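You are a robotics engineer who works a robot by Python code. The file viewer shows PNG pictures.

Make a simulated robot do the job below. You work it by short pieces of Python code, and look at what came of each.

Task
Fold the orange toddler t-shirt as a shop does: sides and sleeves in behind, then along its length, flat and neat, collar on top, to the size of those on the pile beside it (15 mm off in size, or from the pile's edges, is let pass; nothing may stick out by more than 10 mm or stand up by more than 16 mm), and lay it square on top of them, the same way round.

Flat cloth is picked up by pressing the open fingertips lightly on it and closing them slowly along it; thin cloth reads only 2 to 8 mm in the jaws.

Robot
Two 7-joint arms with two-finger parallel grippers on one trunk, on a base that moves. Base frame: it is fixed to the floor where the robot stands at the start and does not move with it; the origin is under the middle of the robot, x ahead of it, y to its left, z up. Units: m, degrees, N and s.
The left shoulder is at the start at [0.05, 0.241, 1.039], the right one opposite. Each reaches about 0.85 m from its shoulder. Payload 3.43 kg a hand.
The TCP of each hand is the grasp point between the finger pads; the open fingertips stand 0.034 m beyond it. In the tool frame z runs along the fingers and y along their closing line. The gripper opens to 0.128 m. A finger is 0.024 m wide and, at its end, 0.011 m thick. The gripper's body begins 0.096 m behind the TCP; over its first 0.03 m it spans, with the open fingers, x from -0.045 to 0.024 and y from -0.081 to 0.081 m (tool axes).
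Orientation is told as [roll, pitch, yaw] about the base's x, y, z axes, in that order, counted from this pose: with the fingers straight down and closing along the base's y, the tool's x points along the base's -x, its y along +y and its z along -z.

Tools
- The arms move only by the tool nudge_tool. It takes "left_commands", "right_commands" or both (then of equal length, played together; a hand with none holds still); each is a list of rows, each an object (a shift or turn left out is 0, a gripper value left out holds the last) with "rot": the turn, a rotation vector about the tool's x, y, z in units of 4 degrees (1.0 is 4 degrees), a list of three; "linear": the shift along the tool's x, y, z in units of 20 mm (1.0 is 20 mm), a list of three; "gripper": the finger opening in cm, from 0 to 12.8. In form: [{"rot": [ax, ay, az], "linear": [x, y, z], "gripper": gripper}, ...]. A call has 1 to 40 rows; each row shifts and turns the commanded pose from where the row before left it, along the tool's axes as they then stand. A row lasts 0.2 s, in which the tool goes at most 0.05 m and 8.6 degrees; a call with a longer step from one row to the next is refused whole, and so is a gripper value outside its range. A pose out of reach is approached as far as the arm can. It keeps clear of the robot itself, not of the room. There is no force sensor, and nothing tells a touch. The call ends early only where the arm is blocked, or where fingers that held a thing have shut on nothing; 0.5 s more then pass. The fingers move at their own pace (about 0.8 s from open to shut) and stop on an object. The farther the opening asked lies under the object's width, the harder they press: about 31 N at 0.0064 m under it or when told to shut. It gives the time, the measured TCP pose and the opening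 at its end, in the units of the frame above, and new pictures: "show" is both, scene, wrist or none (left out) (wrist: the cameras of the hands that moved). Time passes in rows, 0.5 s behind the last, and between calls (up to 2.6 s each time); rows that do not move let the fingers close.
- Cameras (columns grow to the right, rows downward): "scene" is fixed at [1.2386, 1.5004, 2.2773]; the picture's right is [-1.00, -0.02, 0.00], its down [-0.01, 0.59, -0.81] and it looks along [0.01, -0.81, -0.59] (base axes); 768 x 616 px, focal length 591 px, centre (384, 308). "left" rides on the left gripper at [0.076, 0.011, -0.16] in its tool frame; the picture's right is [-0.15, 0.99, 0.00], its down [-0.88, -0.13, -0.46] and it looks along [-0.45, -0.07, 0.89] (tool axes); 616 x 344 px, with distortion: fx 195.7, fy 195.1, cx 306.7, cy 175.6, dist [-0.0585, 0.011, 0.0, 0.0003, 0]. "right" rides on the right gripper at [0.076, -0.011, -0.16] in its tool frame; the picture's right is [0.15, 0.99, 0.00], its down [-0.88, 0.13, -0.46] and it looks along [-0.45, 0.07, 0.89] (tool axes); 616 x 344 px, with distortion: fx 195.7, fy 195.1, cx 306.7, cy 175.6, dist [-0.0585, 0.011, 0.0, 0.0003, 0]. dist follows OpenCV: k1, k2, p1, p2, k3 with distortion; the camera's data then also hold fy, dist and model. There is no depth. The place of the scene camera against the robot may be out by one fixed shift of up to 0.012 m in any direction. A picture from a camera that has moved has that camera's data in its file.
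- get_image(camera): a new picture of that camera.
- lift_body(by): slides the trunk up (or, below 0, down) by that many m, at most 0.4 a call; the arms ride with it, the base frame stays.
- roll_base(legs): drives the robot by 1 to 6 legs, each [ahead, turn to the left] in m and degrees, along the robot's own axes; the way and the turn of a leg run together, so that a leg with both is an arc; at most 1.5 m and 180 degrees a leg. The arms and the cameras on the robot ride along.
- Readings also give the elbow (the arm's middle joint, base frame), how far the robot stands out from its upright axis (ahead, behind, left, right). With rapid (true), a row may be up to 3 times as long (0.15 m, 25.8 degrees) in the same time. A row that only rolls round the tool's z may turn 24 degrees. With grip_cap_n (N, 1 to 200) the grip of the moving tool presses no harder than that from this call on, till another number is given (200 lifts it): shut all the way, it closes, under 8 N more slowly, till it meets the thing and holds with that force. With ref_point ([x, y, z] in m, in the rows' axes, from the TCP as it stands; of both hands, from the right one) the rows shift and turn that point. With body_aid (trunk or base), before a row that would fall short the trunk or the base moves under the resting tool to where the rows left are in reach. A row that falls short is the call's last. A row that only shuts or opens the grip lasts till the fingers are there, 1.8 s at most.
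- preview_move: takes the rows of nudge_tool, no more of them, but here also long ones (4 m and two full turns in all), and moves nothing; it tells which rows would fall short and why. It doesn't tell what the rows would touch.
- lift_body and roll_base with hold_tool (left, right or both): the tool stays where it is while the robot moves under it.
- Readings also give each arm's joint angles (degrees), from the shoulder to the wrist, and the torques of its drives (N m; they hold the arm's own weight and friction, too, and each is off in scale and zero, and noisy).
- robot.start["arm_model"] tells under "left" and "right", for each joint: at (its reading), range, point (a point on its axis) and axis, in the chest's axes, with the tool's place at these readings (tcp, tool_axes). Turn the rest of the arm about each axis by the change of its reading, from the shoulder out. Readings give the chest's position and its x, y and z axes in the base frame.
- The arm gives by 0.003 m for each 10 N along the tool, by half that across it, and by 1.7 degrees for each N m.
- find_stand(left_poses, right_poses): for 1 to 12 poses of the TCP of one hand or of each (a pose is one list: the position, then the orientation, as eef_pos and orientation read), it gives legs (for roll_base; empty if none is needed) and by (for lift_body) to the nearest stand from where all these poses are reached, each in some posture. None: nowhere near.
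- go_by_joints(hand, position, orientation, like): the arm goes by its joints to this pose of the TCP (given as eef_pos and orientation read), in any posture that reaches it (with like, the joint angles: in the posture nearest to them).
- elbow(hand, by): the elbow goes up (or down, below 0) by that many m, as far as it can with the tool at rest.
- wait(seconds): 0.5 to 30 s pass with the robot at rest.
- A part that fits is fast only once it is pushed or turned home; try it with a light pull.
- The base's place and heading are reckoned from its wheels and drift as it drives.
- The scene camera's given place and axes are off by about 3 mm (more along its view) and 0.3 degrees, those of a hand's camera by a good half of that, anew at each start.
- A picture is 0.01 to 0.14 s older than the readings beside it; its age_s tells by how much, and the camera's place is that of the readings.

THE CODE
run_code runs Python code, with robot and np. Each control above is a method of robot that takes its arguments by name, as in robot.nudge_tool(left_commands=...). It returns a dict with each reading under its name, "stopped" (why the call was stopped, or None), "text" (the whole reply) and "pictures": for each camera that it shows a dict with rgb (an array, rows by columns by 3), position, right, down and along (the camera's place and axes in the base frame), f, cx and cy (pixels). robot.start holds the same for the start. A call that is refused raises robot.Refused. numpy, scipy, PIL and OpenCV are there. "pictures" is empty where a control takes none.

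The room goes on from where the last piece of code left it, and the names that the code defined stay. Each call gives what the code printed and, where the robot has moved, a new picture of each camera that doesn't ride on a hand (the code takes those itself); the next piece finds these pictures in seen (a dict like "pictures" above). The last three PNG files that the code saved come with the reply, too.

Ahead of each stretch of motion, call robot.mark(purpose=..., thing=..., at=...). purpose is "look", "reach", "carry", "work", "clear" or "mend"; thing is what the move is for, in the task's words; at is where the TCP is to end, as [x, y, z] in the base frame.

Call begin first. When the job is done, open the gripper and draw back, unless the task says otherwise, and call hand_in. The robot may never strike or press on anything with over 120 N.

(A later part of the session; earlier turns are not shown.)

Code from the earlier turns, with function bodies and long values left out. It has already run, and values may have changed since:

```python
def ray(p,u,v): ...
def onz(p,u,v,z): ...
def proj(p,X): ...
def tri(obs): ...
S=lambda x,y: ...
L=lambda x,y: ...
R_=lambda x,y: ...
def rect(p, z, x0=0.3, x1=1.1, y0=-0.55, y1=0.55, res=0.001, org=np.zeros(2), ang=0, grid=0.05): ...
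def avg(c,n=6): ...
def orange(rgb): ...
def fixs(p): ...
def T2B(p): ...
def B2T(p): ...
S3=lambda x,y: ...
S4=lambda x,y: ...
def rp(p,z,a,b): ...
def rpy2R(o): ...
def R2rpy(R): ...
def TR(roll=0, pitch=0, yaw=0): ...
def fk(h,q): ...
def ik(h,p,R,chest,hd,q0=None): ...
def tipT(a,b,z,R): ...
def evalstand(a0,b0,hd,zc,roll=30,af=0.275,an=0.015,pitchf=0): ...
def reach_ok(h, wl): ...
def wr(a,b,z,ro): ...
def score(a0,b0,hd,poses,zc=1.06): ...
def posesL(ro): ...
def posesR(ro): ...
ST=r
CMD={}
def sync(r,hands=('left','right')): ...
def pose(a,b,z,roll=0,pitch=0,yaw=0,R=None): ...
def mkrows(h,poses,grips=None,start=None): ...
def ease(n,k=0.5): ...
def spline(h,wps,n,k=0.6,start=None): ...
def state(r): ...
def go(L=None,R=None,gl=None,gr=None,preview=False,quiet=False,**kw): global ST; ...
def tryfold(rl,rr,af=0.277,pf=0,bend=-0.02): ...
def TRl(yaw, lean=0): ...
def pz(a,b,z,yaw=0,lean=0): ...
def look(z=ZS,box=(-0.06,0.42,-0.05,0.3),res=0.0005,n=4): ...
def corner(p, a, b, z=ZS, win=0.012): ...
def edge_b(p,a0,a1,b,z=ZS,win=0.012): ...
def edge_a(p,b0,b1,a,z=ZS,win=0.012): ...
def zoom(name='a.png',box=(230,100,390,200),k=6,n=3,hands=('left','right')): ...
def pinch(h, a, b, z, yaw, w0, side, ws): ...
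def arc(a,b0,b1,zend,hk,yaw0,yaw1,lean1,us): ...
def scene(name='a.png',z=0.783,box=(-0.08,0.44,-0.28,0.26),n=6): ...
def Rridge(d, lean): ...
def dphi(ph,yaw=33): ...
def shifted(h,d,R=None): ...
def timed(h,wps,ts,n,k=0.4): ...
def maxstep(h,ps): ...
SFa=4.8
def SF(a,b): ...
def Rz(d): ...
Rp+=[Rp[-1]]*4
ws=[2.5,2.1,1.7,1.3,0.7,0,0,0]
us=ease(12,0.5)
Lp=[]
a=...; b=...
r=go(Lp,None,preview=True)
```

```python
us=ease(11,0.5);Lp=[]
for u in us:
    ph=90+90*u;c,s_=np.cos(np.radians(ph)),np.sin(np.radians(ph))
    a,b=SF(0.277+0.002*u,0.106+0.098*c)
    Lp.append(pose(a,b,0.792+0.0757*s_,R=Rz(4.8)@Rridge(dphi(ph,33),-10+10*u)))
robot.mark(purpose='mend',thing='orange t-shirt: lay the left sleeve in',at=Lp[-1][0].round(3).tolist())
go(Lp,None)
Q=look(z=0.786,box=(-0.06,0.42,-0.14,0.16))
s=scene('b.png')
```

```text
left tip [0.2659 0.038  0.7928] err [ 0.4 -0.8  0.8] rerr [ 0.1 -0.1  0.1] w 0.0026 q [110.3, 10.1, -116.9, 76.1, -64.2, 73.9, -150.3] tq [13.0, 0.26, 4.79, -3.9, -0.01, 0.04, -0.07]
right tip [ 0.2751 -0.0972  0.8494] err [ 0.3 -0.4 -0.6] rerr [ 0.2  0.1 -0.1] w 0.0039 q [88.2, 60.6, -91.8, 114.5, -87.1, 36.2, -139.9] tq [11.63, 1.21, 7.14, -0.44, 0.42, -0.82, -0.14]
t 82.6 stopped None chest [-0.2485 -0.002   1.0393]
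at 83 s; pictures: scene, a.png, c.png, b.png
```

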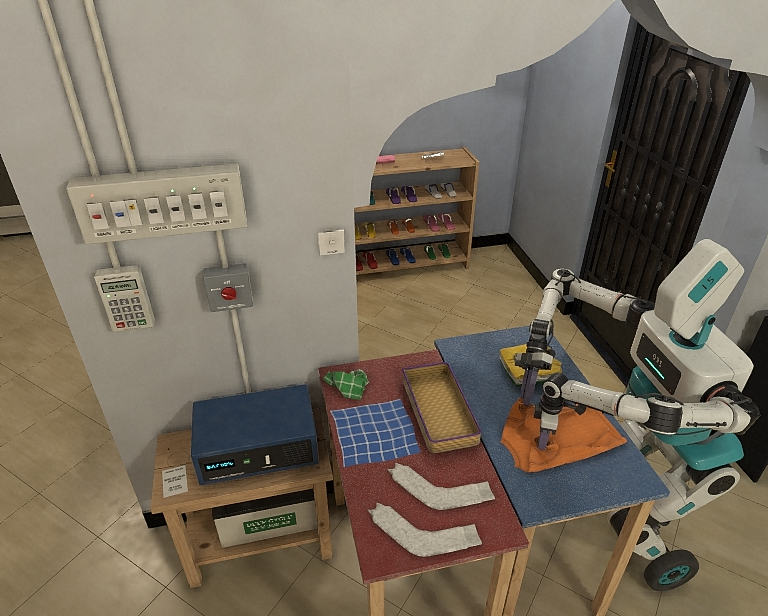

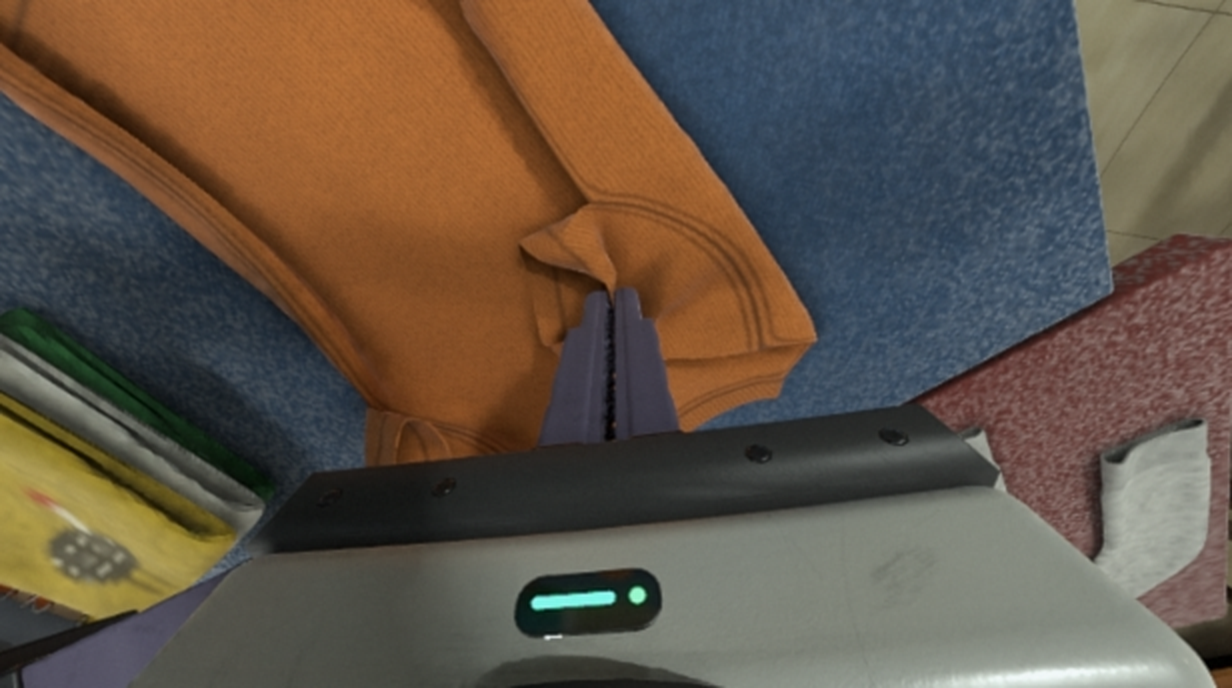

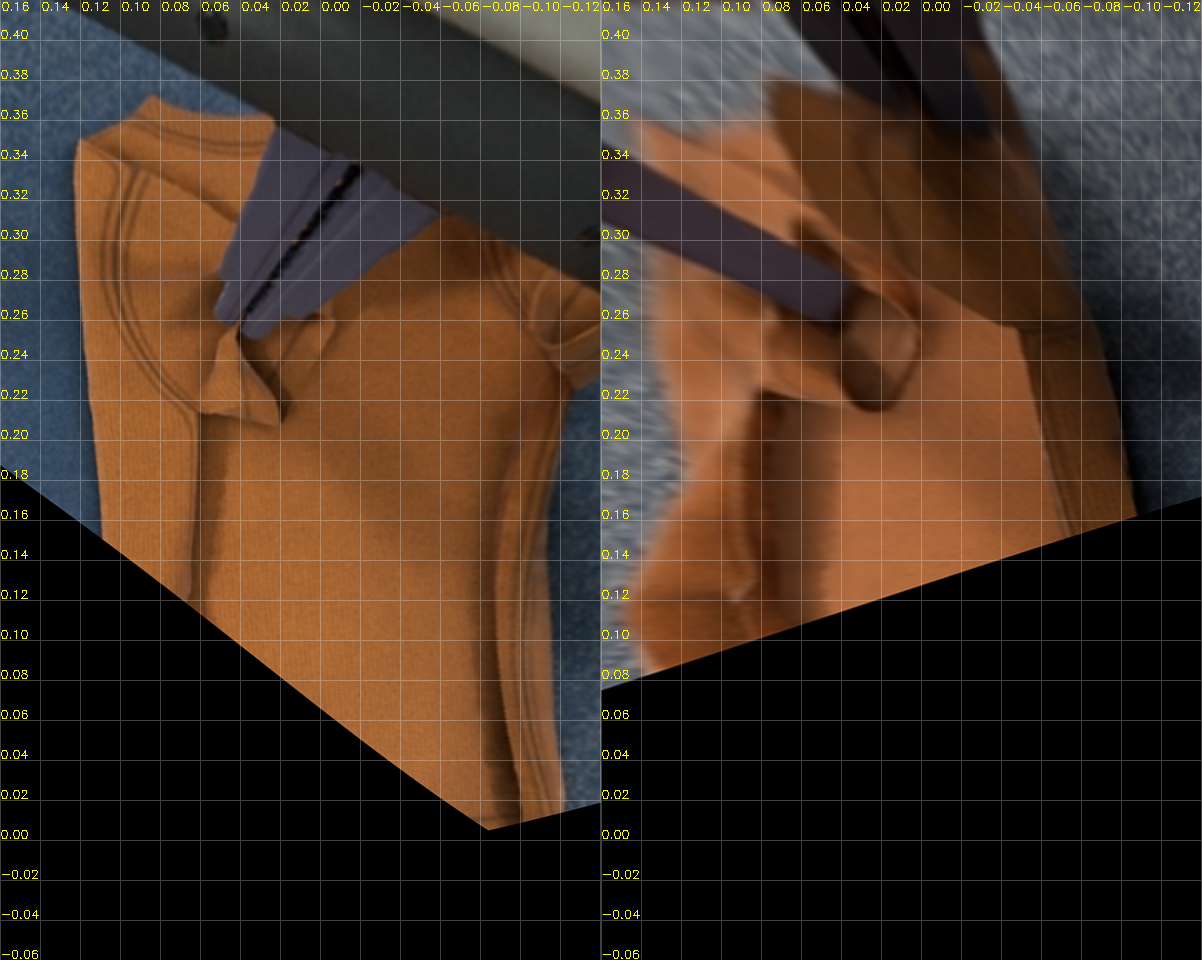

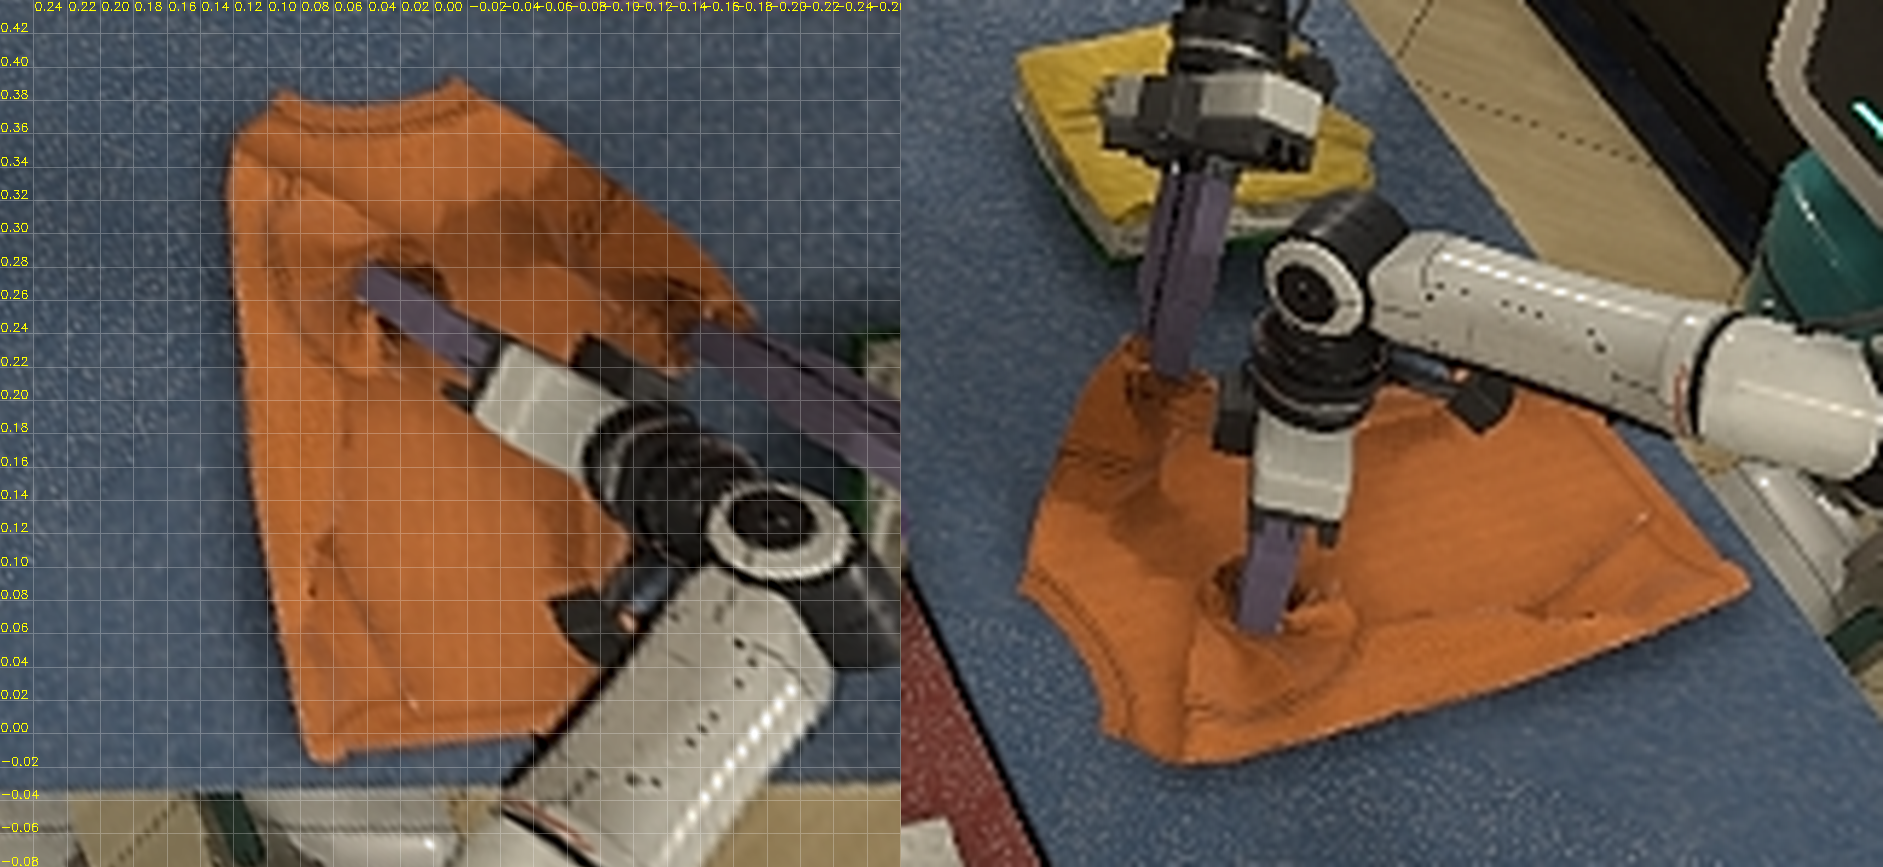

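```python
a0,b0=SF(0.279,0.008)
y=np.array([0.473,0.881])
L1=[pz(a0-y[0]*d,b0-y[1]*d,z,-28.2) for d,z in [(0.003,0.791),(0.007,0.790),(0.011,0.790),(0.015,0.791),(0.017,0.793)]]
CM=dict(CMD);CMD['left']=L1[-1]
L2=timed('left',[pz(a0-0.015,b0-0.018,0.835,-25),pz(0.13,0.04,0.85,-10),pz(0.012,0.04,0.83,4)],[0.22,0.6,1],12)
CMD.update(CM)
Lp=L1+L2;print(maxstep('left',Lp))
robot.mark(purpose='mend',thing='orange t-shirt: left hem corner',at=Lp[-1][0].round(3).tolist())
go(Lp,None,[1.2,2.0,2.8,3.4,3.4]+[3.4]*4+[2.8]*8,None)
Q=look(z=0.786,box=(-0.06,0.42,-0.14,0.16))
s=scene('b.png')
```

```text
(np.float64(0.041), np.float64(4.0))
left tip [0.0121 0.0405 0.8304] err [-0.1  0.3  0.4] rerr [ 0.3 -0.2 -0.2] w 0.0278 q [137.0, 14.2, -115.1, 129.9, -56.7, 56.7, -81.0] tq [6.94, 1.99, 3.66, -4.35, 0.16, 0.04, -0.07]
right tip [ 0.2749 -0.0972  0.8494] err [ 0.1 -0.4 -0.6] rerr [ 0.2  0.1 -0.1] w 0.0039 q [88.1, 60.6, -91.9, 114.5, -87.2, 36.1, -139.9] tq [11.8, 0.87, 6.75, -0.05, 0.32, -0.71, -0.1]
t 86.6 stopped None chest [-0.2487 -0.0021  1.0398]
at 87 s; pictures: scene, a.png, c.png, b.png
```

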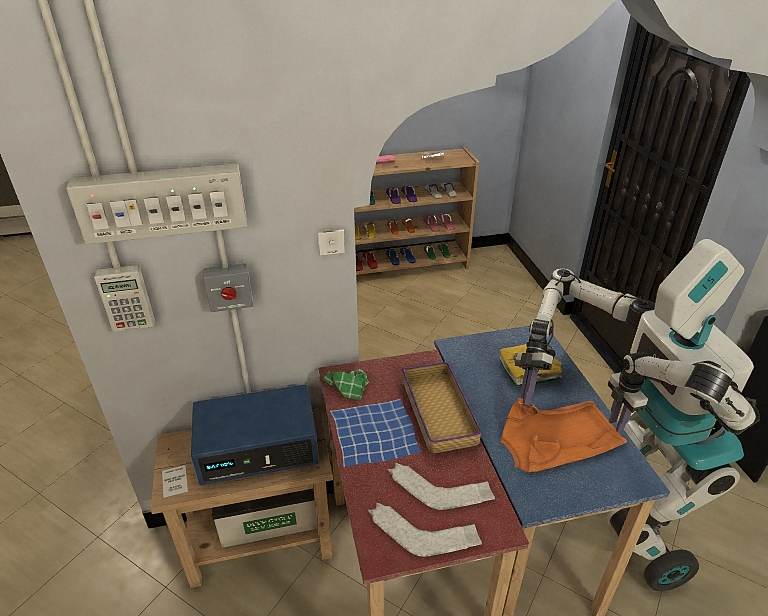

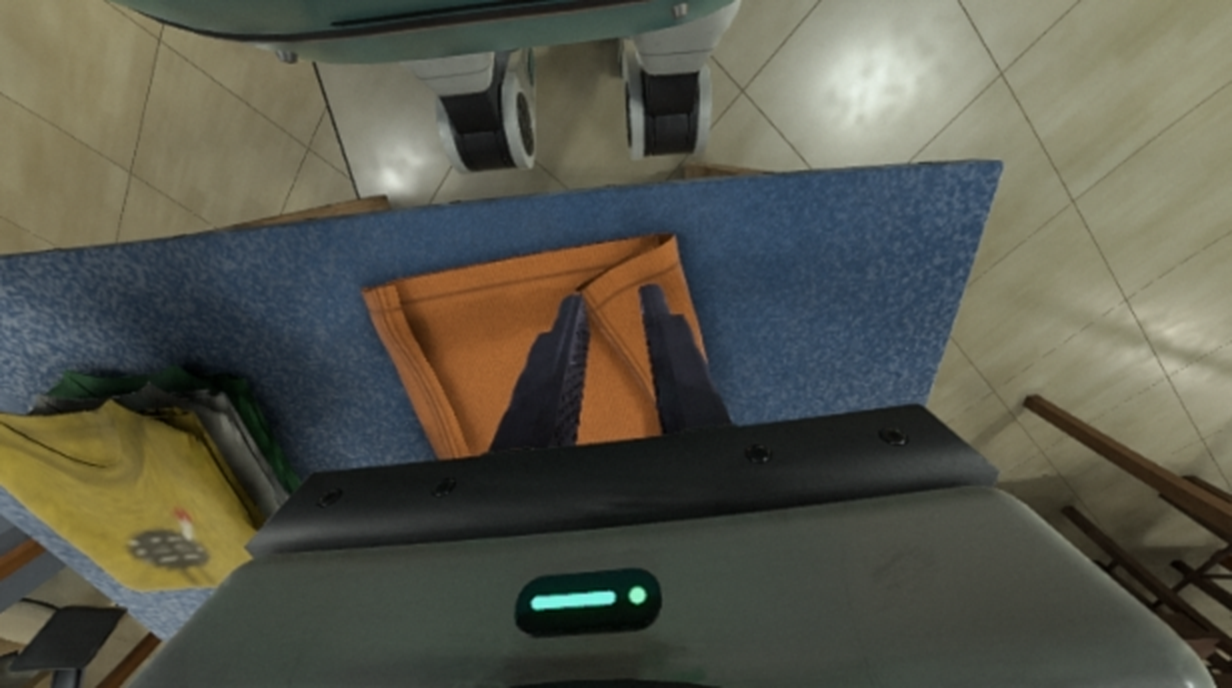

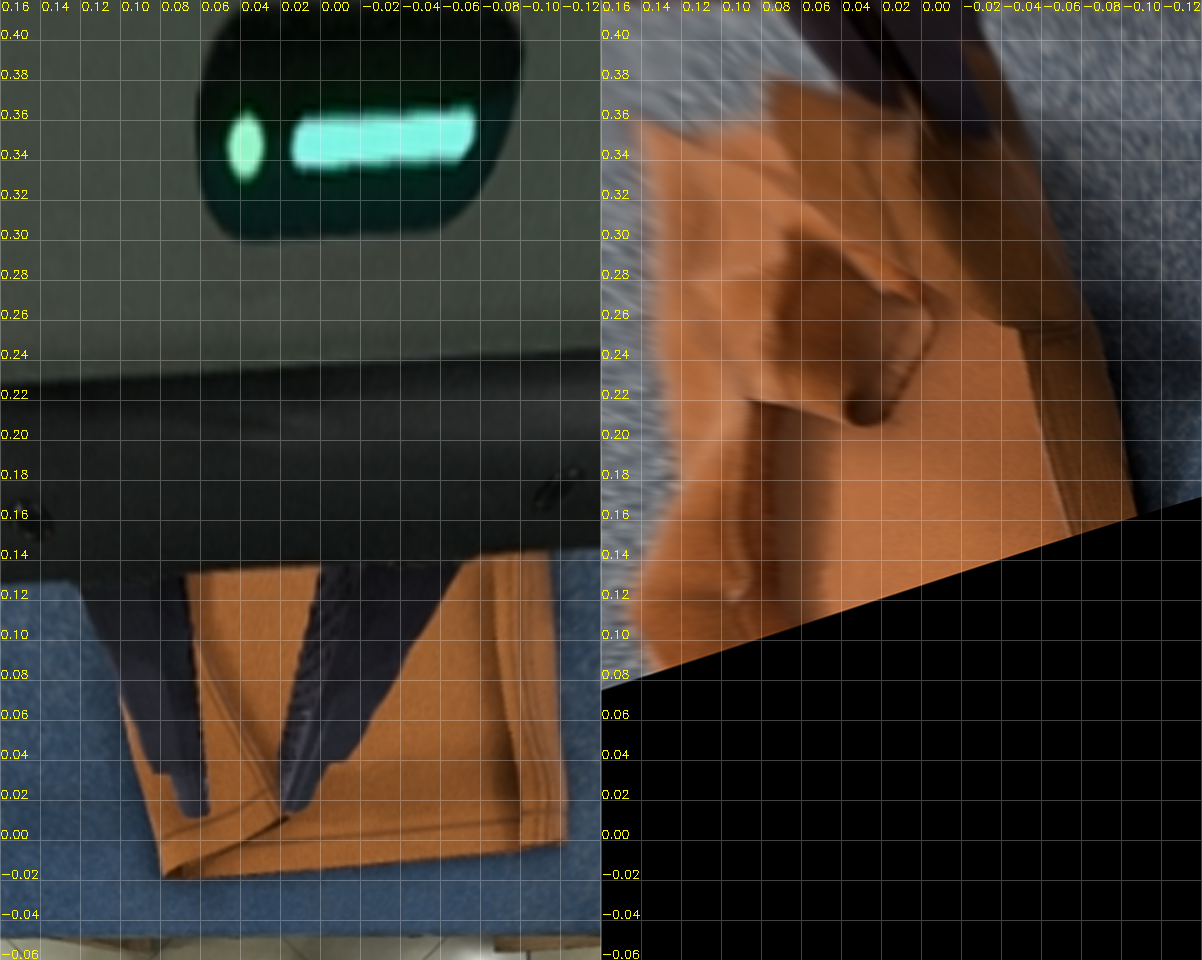

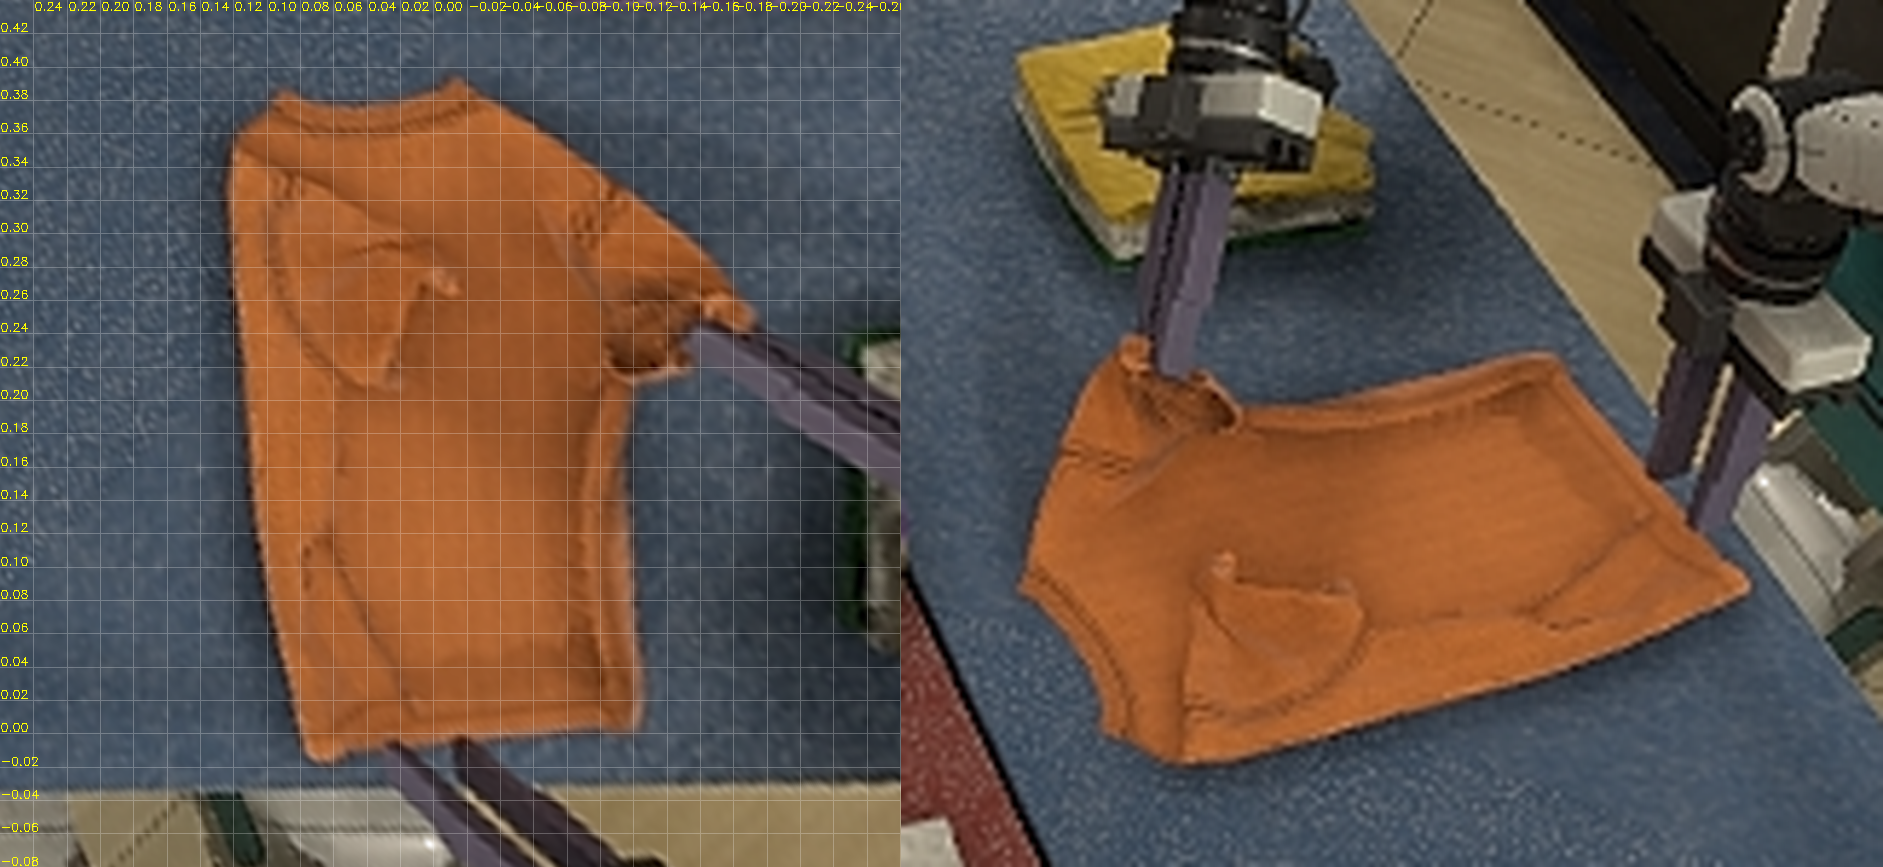

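```python
ws=[2.3,2.0,1.7,1.3,0.7,0,0,0]
Lp=spline('left',[pz(0.0165,0.041,0.80,26),pz(0.0165,0.041,0.7845,26)],7)+pinch('left',0.0165,0.041,0.7845,26,2.6,-1,ws)
print(maxstep('left',Lp))
robot.mark(purpose='mend',thing='orange t-shirt: pinch the left hem corner',at=Lp[-1][0].round(3).tolist())
go(Lp,None,[2.6]*7+ws,None)
Q=zoom('a.png',(200,70,420,220),5,hands=('left',))
```

```text
(np.float64(0.013), np.float64(4.7))
left tip [0.0124 0.0506 0.7852] err [ 0.7 -0.3  0.7] rerr [-0.1 -0.1 -0. ] w 0.0021 q [137.8, 9.3, -124.7, 132.6, -60.9, 45.1, -57.9] tq [6.79, 1.49, 2.35, -2.83, 0.17, 0.23, -0.02]
right tip [ 0.2749 -0.0974  0.8494] err [ 0.2 -0.5 -0.6] rerr [ 0.2  0.1 -0.1] w 0.0039 q [88.3, 60.6, -91.8, 114.5, -87.0, 36.3, -139.9] tq [12.25, 0.91, 7.38, -0.28, 0.32, -0.7, -0.1]
t 89.7 stopped None chest [-0.2487 -0.0022  1.0386]
at 90 s; pictures: scene, a.png
```

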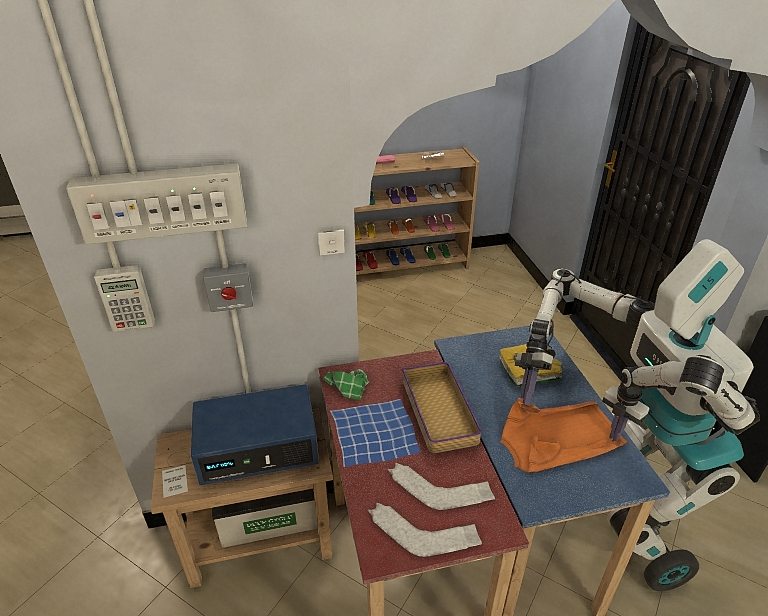

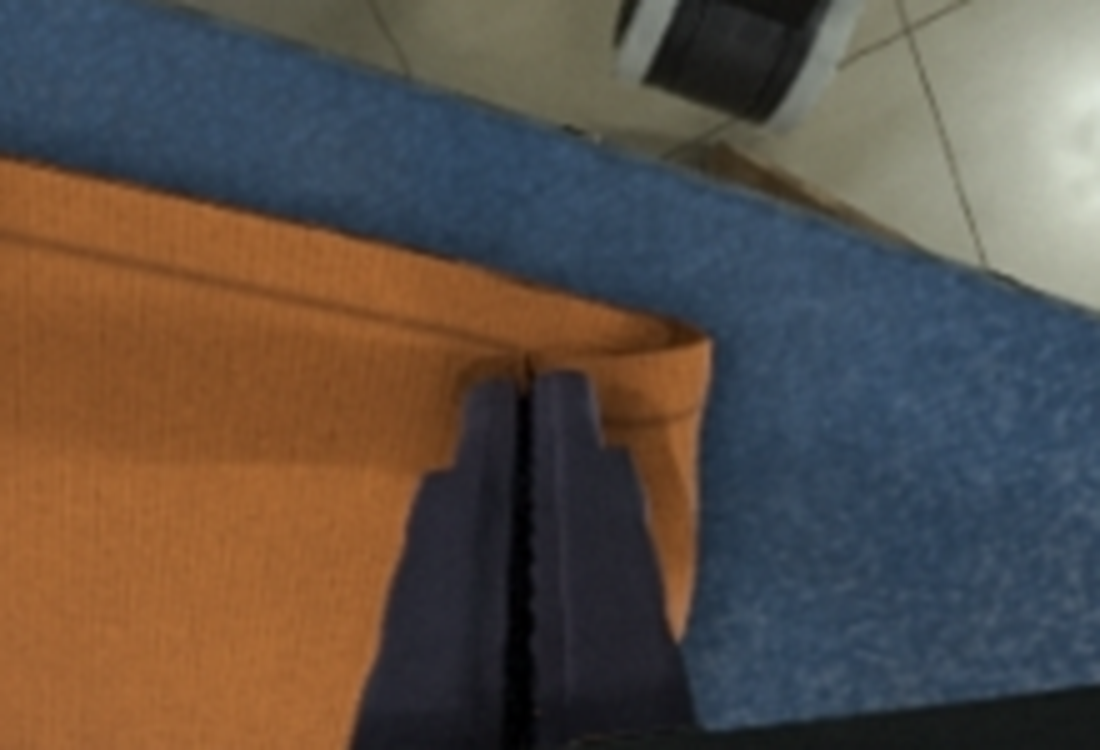

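```python
Lp=spline('left',[pz(0.006,0.066,0.806,17),pz(-0.003,0.088,0.813,7),pz(-0.005,0.102,0.811,5)],7)
CM=dict(CMD);CMD['left']=Lp[-1]
Lp+=spline('left',[pz(-0.005,0.086,0.805,5),pz(-0.005,0.076,0.791,5)],5)
CMD.update(CM)
robot.mark(purpose='mend',thing='orange t-shirt: square the left hem corner',at=Lp[-1][0].round(3).tolist())
go(Lp,None)
Q=look(z=0.786,box=(-0.06,0.42,-0.14,0.16))
Q=zoom('a.png',(200,70,420,220),5,hands=('left',))
s=scene('b.png')
```

```text
left tip [-0.0006  0.0811  0.8124] err [ 4.5  5.  21.4] rerr [0.1 0.3 4.7] w 0.0021 q [139.3, 19.2, -121.3, 137.8, -60.2, 52.2, -75.2] tq [6.74, 0.86, 3.13, -3.73, 0.1, -0.03, -0.04]
right tip [ 0.275  -0.0973  0.8494] err [ 0.3 -0.5 -0.6] rerr [ 0.2  0.1 -0.1] w 0.0039 q [88.2, 60.6, -91.8, 114.5, -87.1, 36.1, -139.9] tq [11.63, 0.15, 7.17, -0.43, 0.34, -0.74, -0.13]
t 91.4 stopped None chest [-0.2486 -0.002   1.0396]
at 91 s; pictures: scene, c.png, a.png, b.png
```

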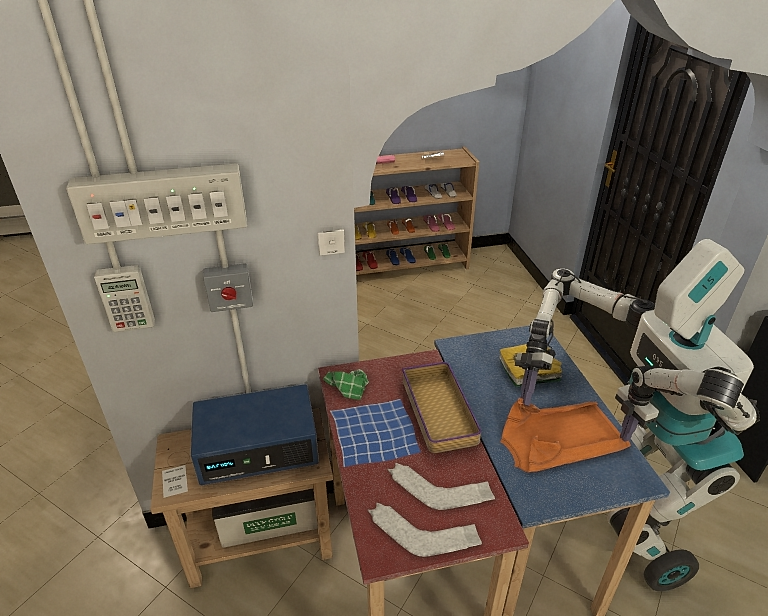

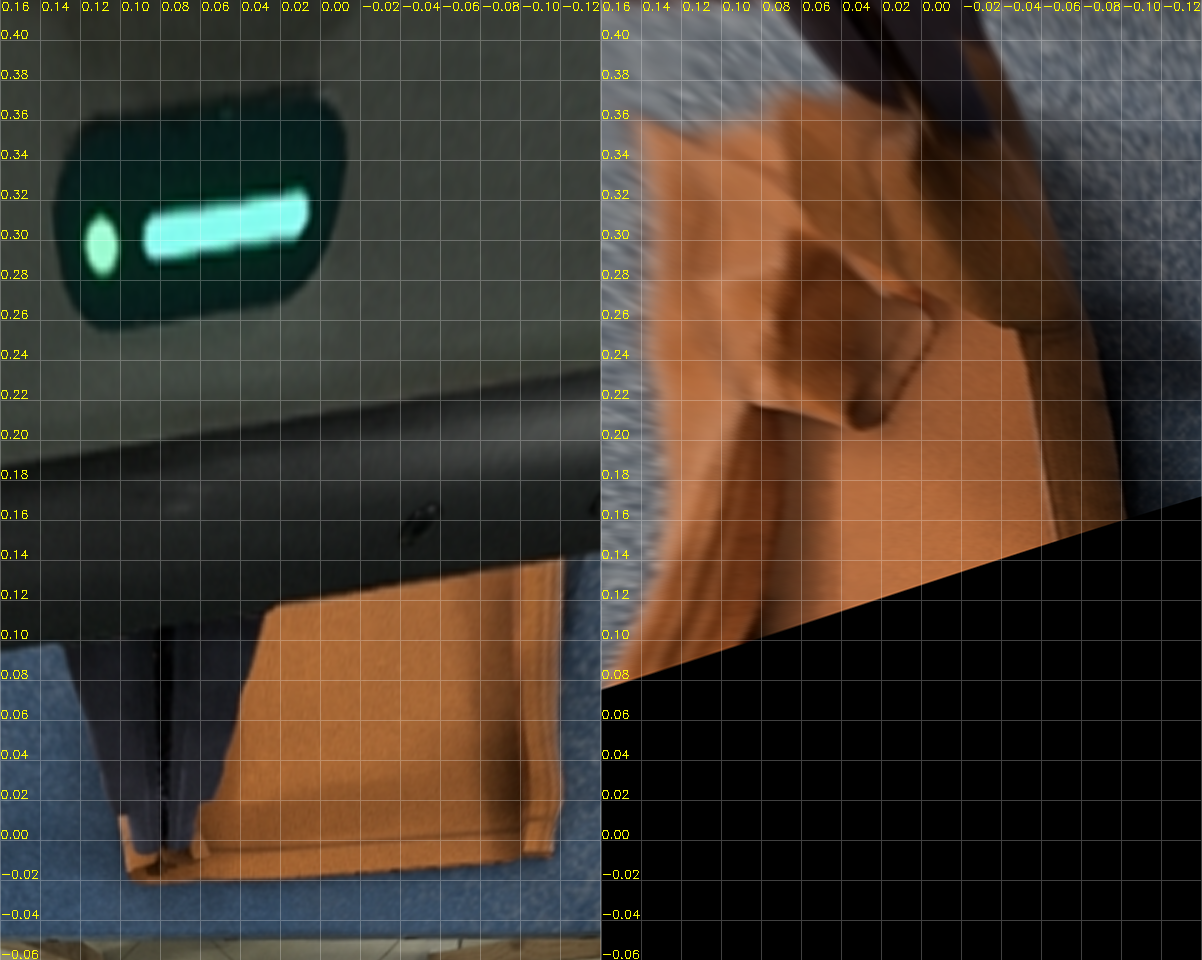

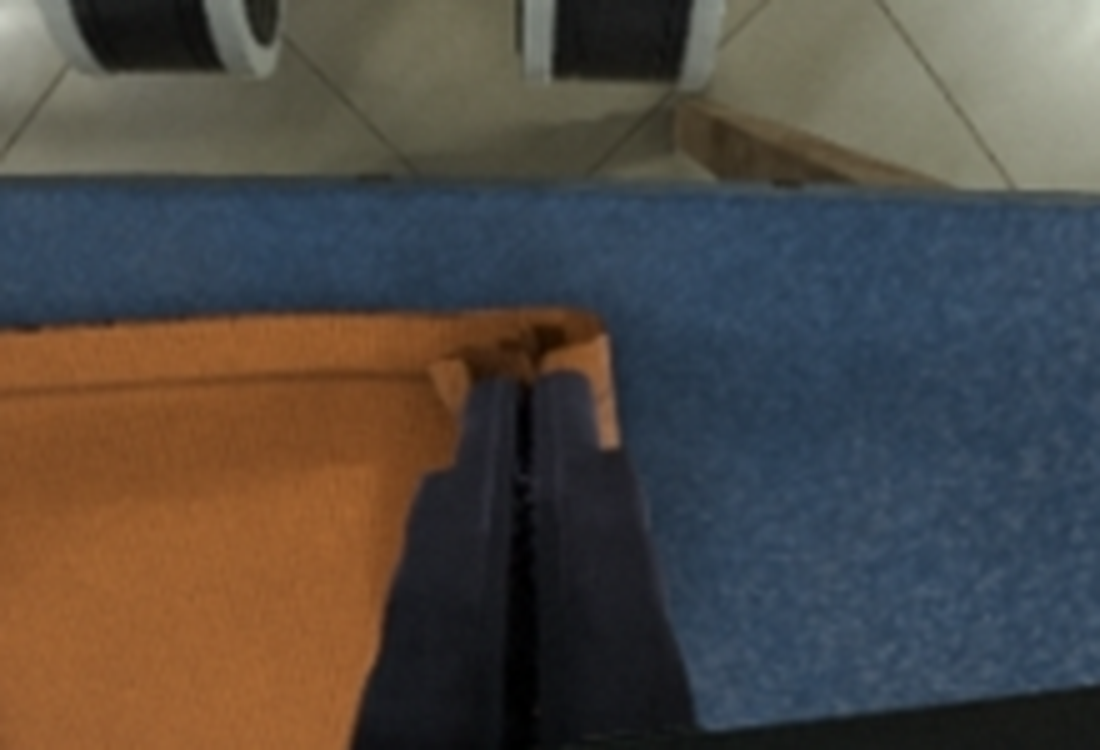

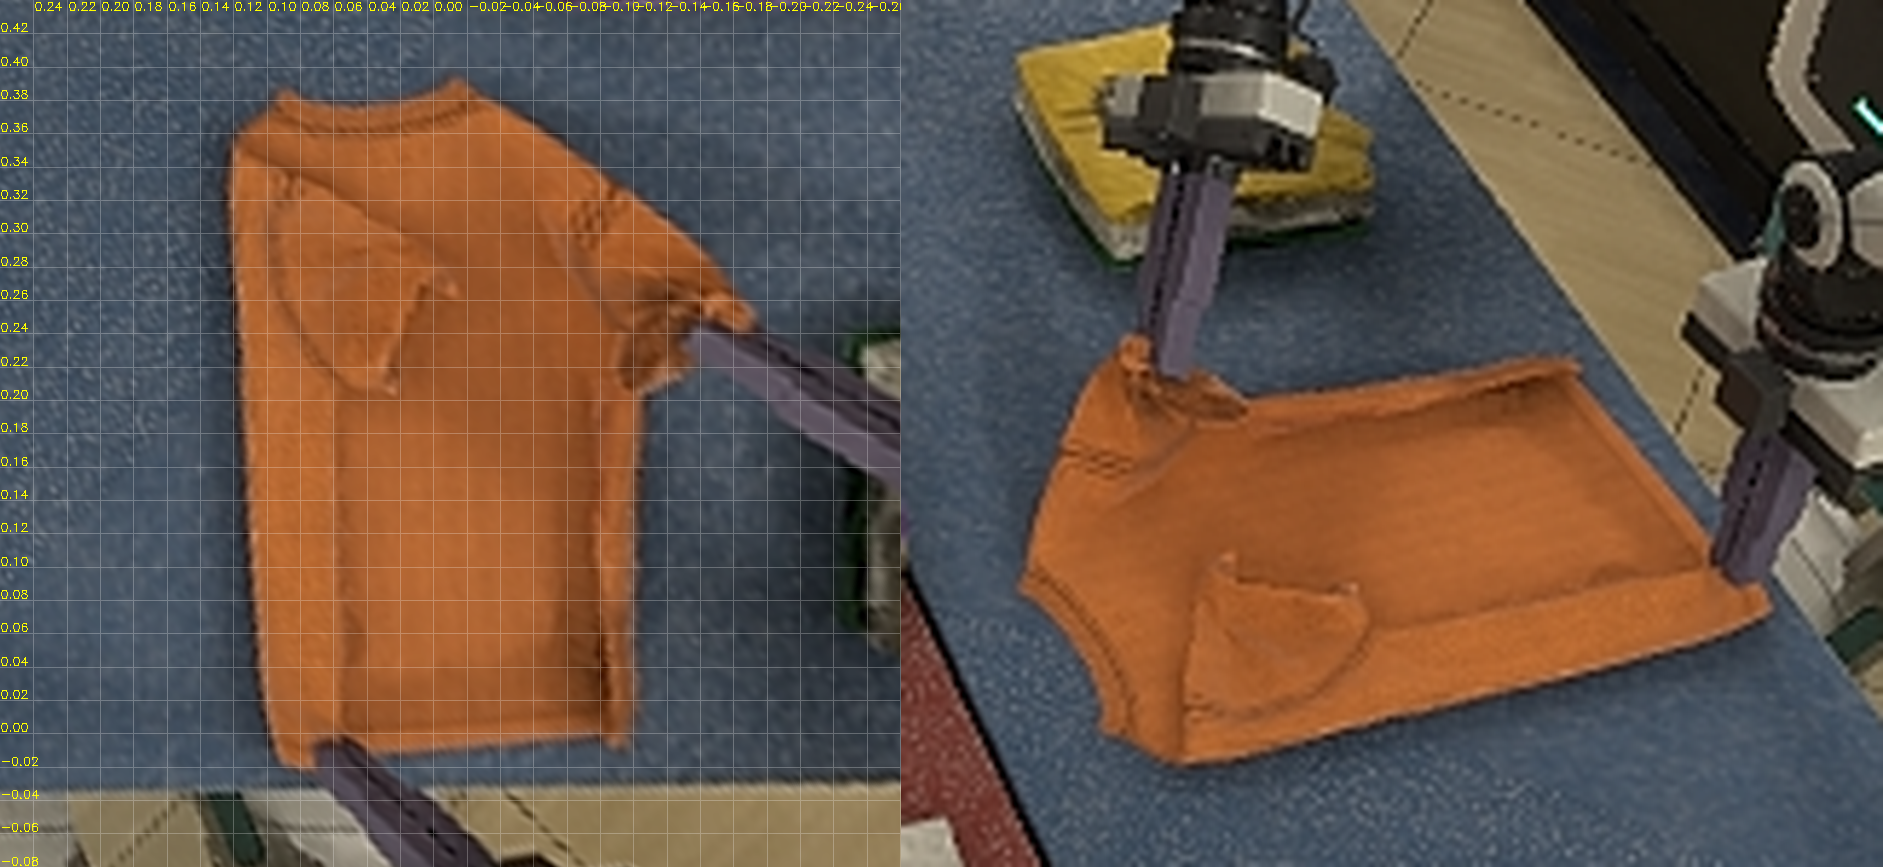

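```python
print(ST['text'])
sync(ST,('left',))
def go(L=None,R=None,gl=None,gr=None,preview=False,quiet=False,**kw):
    global ST
    a={}
    if L is not None:a['left_commands']=mkrows('left',L,gl)
    if R is not None:a['right_commands']=mkrows('right',R,gr)
    if preview:
        r=robot.preview_move(**a);print(r['text']);return r
    r=robot.nudge_tool(**a,**kw);ST=r
    if L is not None:CMD['left']=L[-1]
    if R is not None:CMD['right']=R[-1]
    if not quiet: state(r)
    extra=[l for l in r['text'].split('\n') if not l.startswith(('t:','left_','right_','trunk','robot x','stands','chest'))]
    if extra: print('NOTE',extra)
    return r
Lp=spline('left',[pose(-0.001,0.076,0.800,0,4,7),pose(-0.002,0.074,0.7855,0,5,5)],6)
go(Lp,None,preview=True);
```

```text
t: 91.4
left_eef_pos: [0.4752, 0.1992, 0.8464]
left_orientation: [0.2, 0.2, 23.1]
left_width: 0.0021
left_joint angles: [139.3, 19.2, -121.3, 137.8, -60.2, 52.2, -75.2]
left_joint torques: [6.74, 0.86, 3.13, -3.73, 0.1, -0.03, -0.04]
left_elbow: [0.424, 0.437, 1.259]
left hand out of reach, approached as far as the arm can: row 6 (row 6: the arm would meet the robot's body; short by 0.011 m and 3.0 degrees)
right_eef_pos: [0.776, 0.0647, 0.8707]
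right_orientation: [42.2, -32.4, 11.6]
right_width: 0.0039
right_joint angles: [88.2, 60.6, -91.8, 114.5, -87.1, 36.1, -139.9]
right_joint torques: [11.63, 0.15, 7.17, -0.43, 0.34, -0.74, -0.13]
right_elbow: [0.581, -0.378, 1.034]
left joints allow a turn about the tool's z of: [0.0, -300.0]
trunk travel left (down, up): [-0.211, 0.191]
robot x, y, heading: [0.2511, 0.0619, 13.2]
stands out: [0.54, 0.28, 0.4, 0.56]
chest position: [0.2532, 0.0608, 1.0396]
chest axes: [[0.9737, 0.2277, -0.0001], [-0.2277, 0.9737, -0.0001], [0.0001, 0.0001, 1.0]]
every row is in reach
at 91 s; pictures: scene
```

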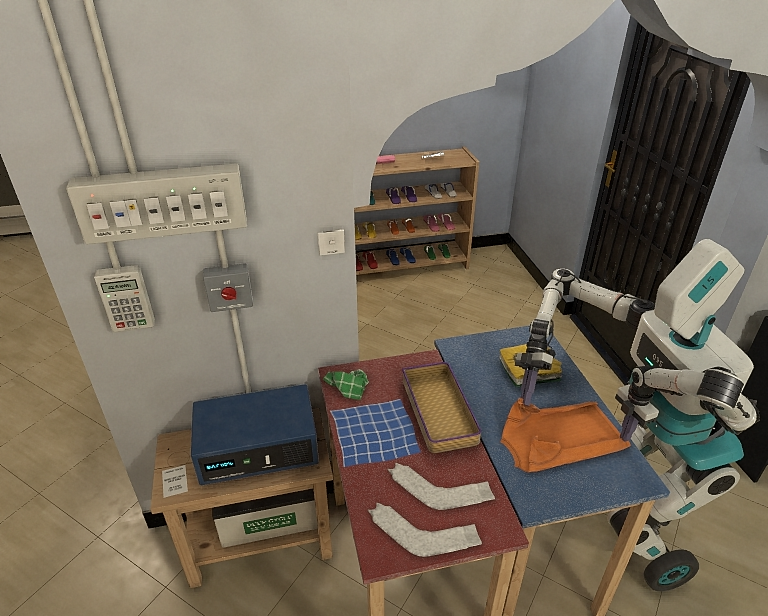

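```python
Lp=spline('left',[pose(-0.001,0.077,0.802,0,4,7),pose(-0.002,0.075,0.789,0,5,5)],6)
robot.mark(purpose='mend',thing='orange t-shirt: square the left hem corner',at=Lp[-1][0].round(3).tolist())
go(Lp,None)
Q=look(z=0.786,box=(-0.06,0.42,-0.14,0.16))
Q=zoom('a.png',(200,70,420,220),5,hands=('left',))
s=scene('b.png')
```

```text
left tip [-0.0022  0.0753  0.7891] err [-0.3  0.4  0.1] rerr [-0.2 -0.2 -0.1] w 0.0021 q [132.5, 18.5, -122.7, 134.6, -61.7, 52.1, -81.9] tq [8.03, -0.1, 3.51, -2.9, 0.06, -0.12, 0.0]
right tip [ 0.275  -0.0972  0.8495] err [ 0.2 -0.3 -0.5] rerr [ 0.2  0.1 -0.1] w 0.0039 q [88.2, 60.6, -91.8, 114.5, -87.1, 36.1, -139.9] tq [11.95, 0.43, 7.14, -0.32, 0.31, -0.73, -0.11]
t 93.0 stopped None chest [-0.2487 -0.002   1.0396]
NOTE ["left joints allow a turn about the tool's z of: [100.0, -320.0]"]
at 93 s; pictures: scene, c.png, a.png, b.png
```

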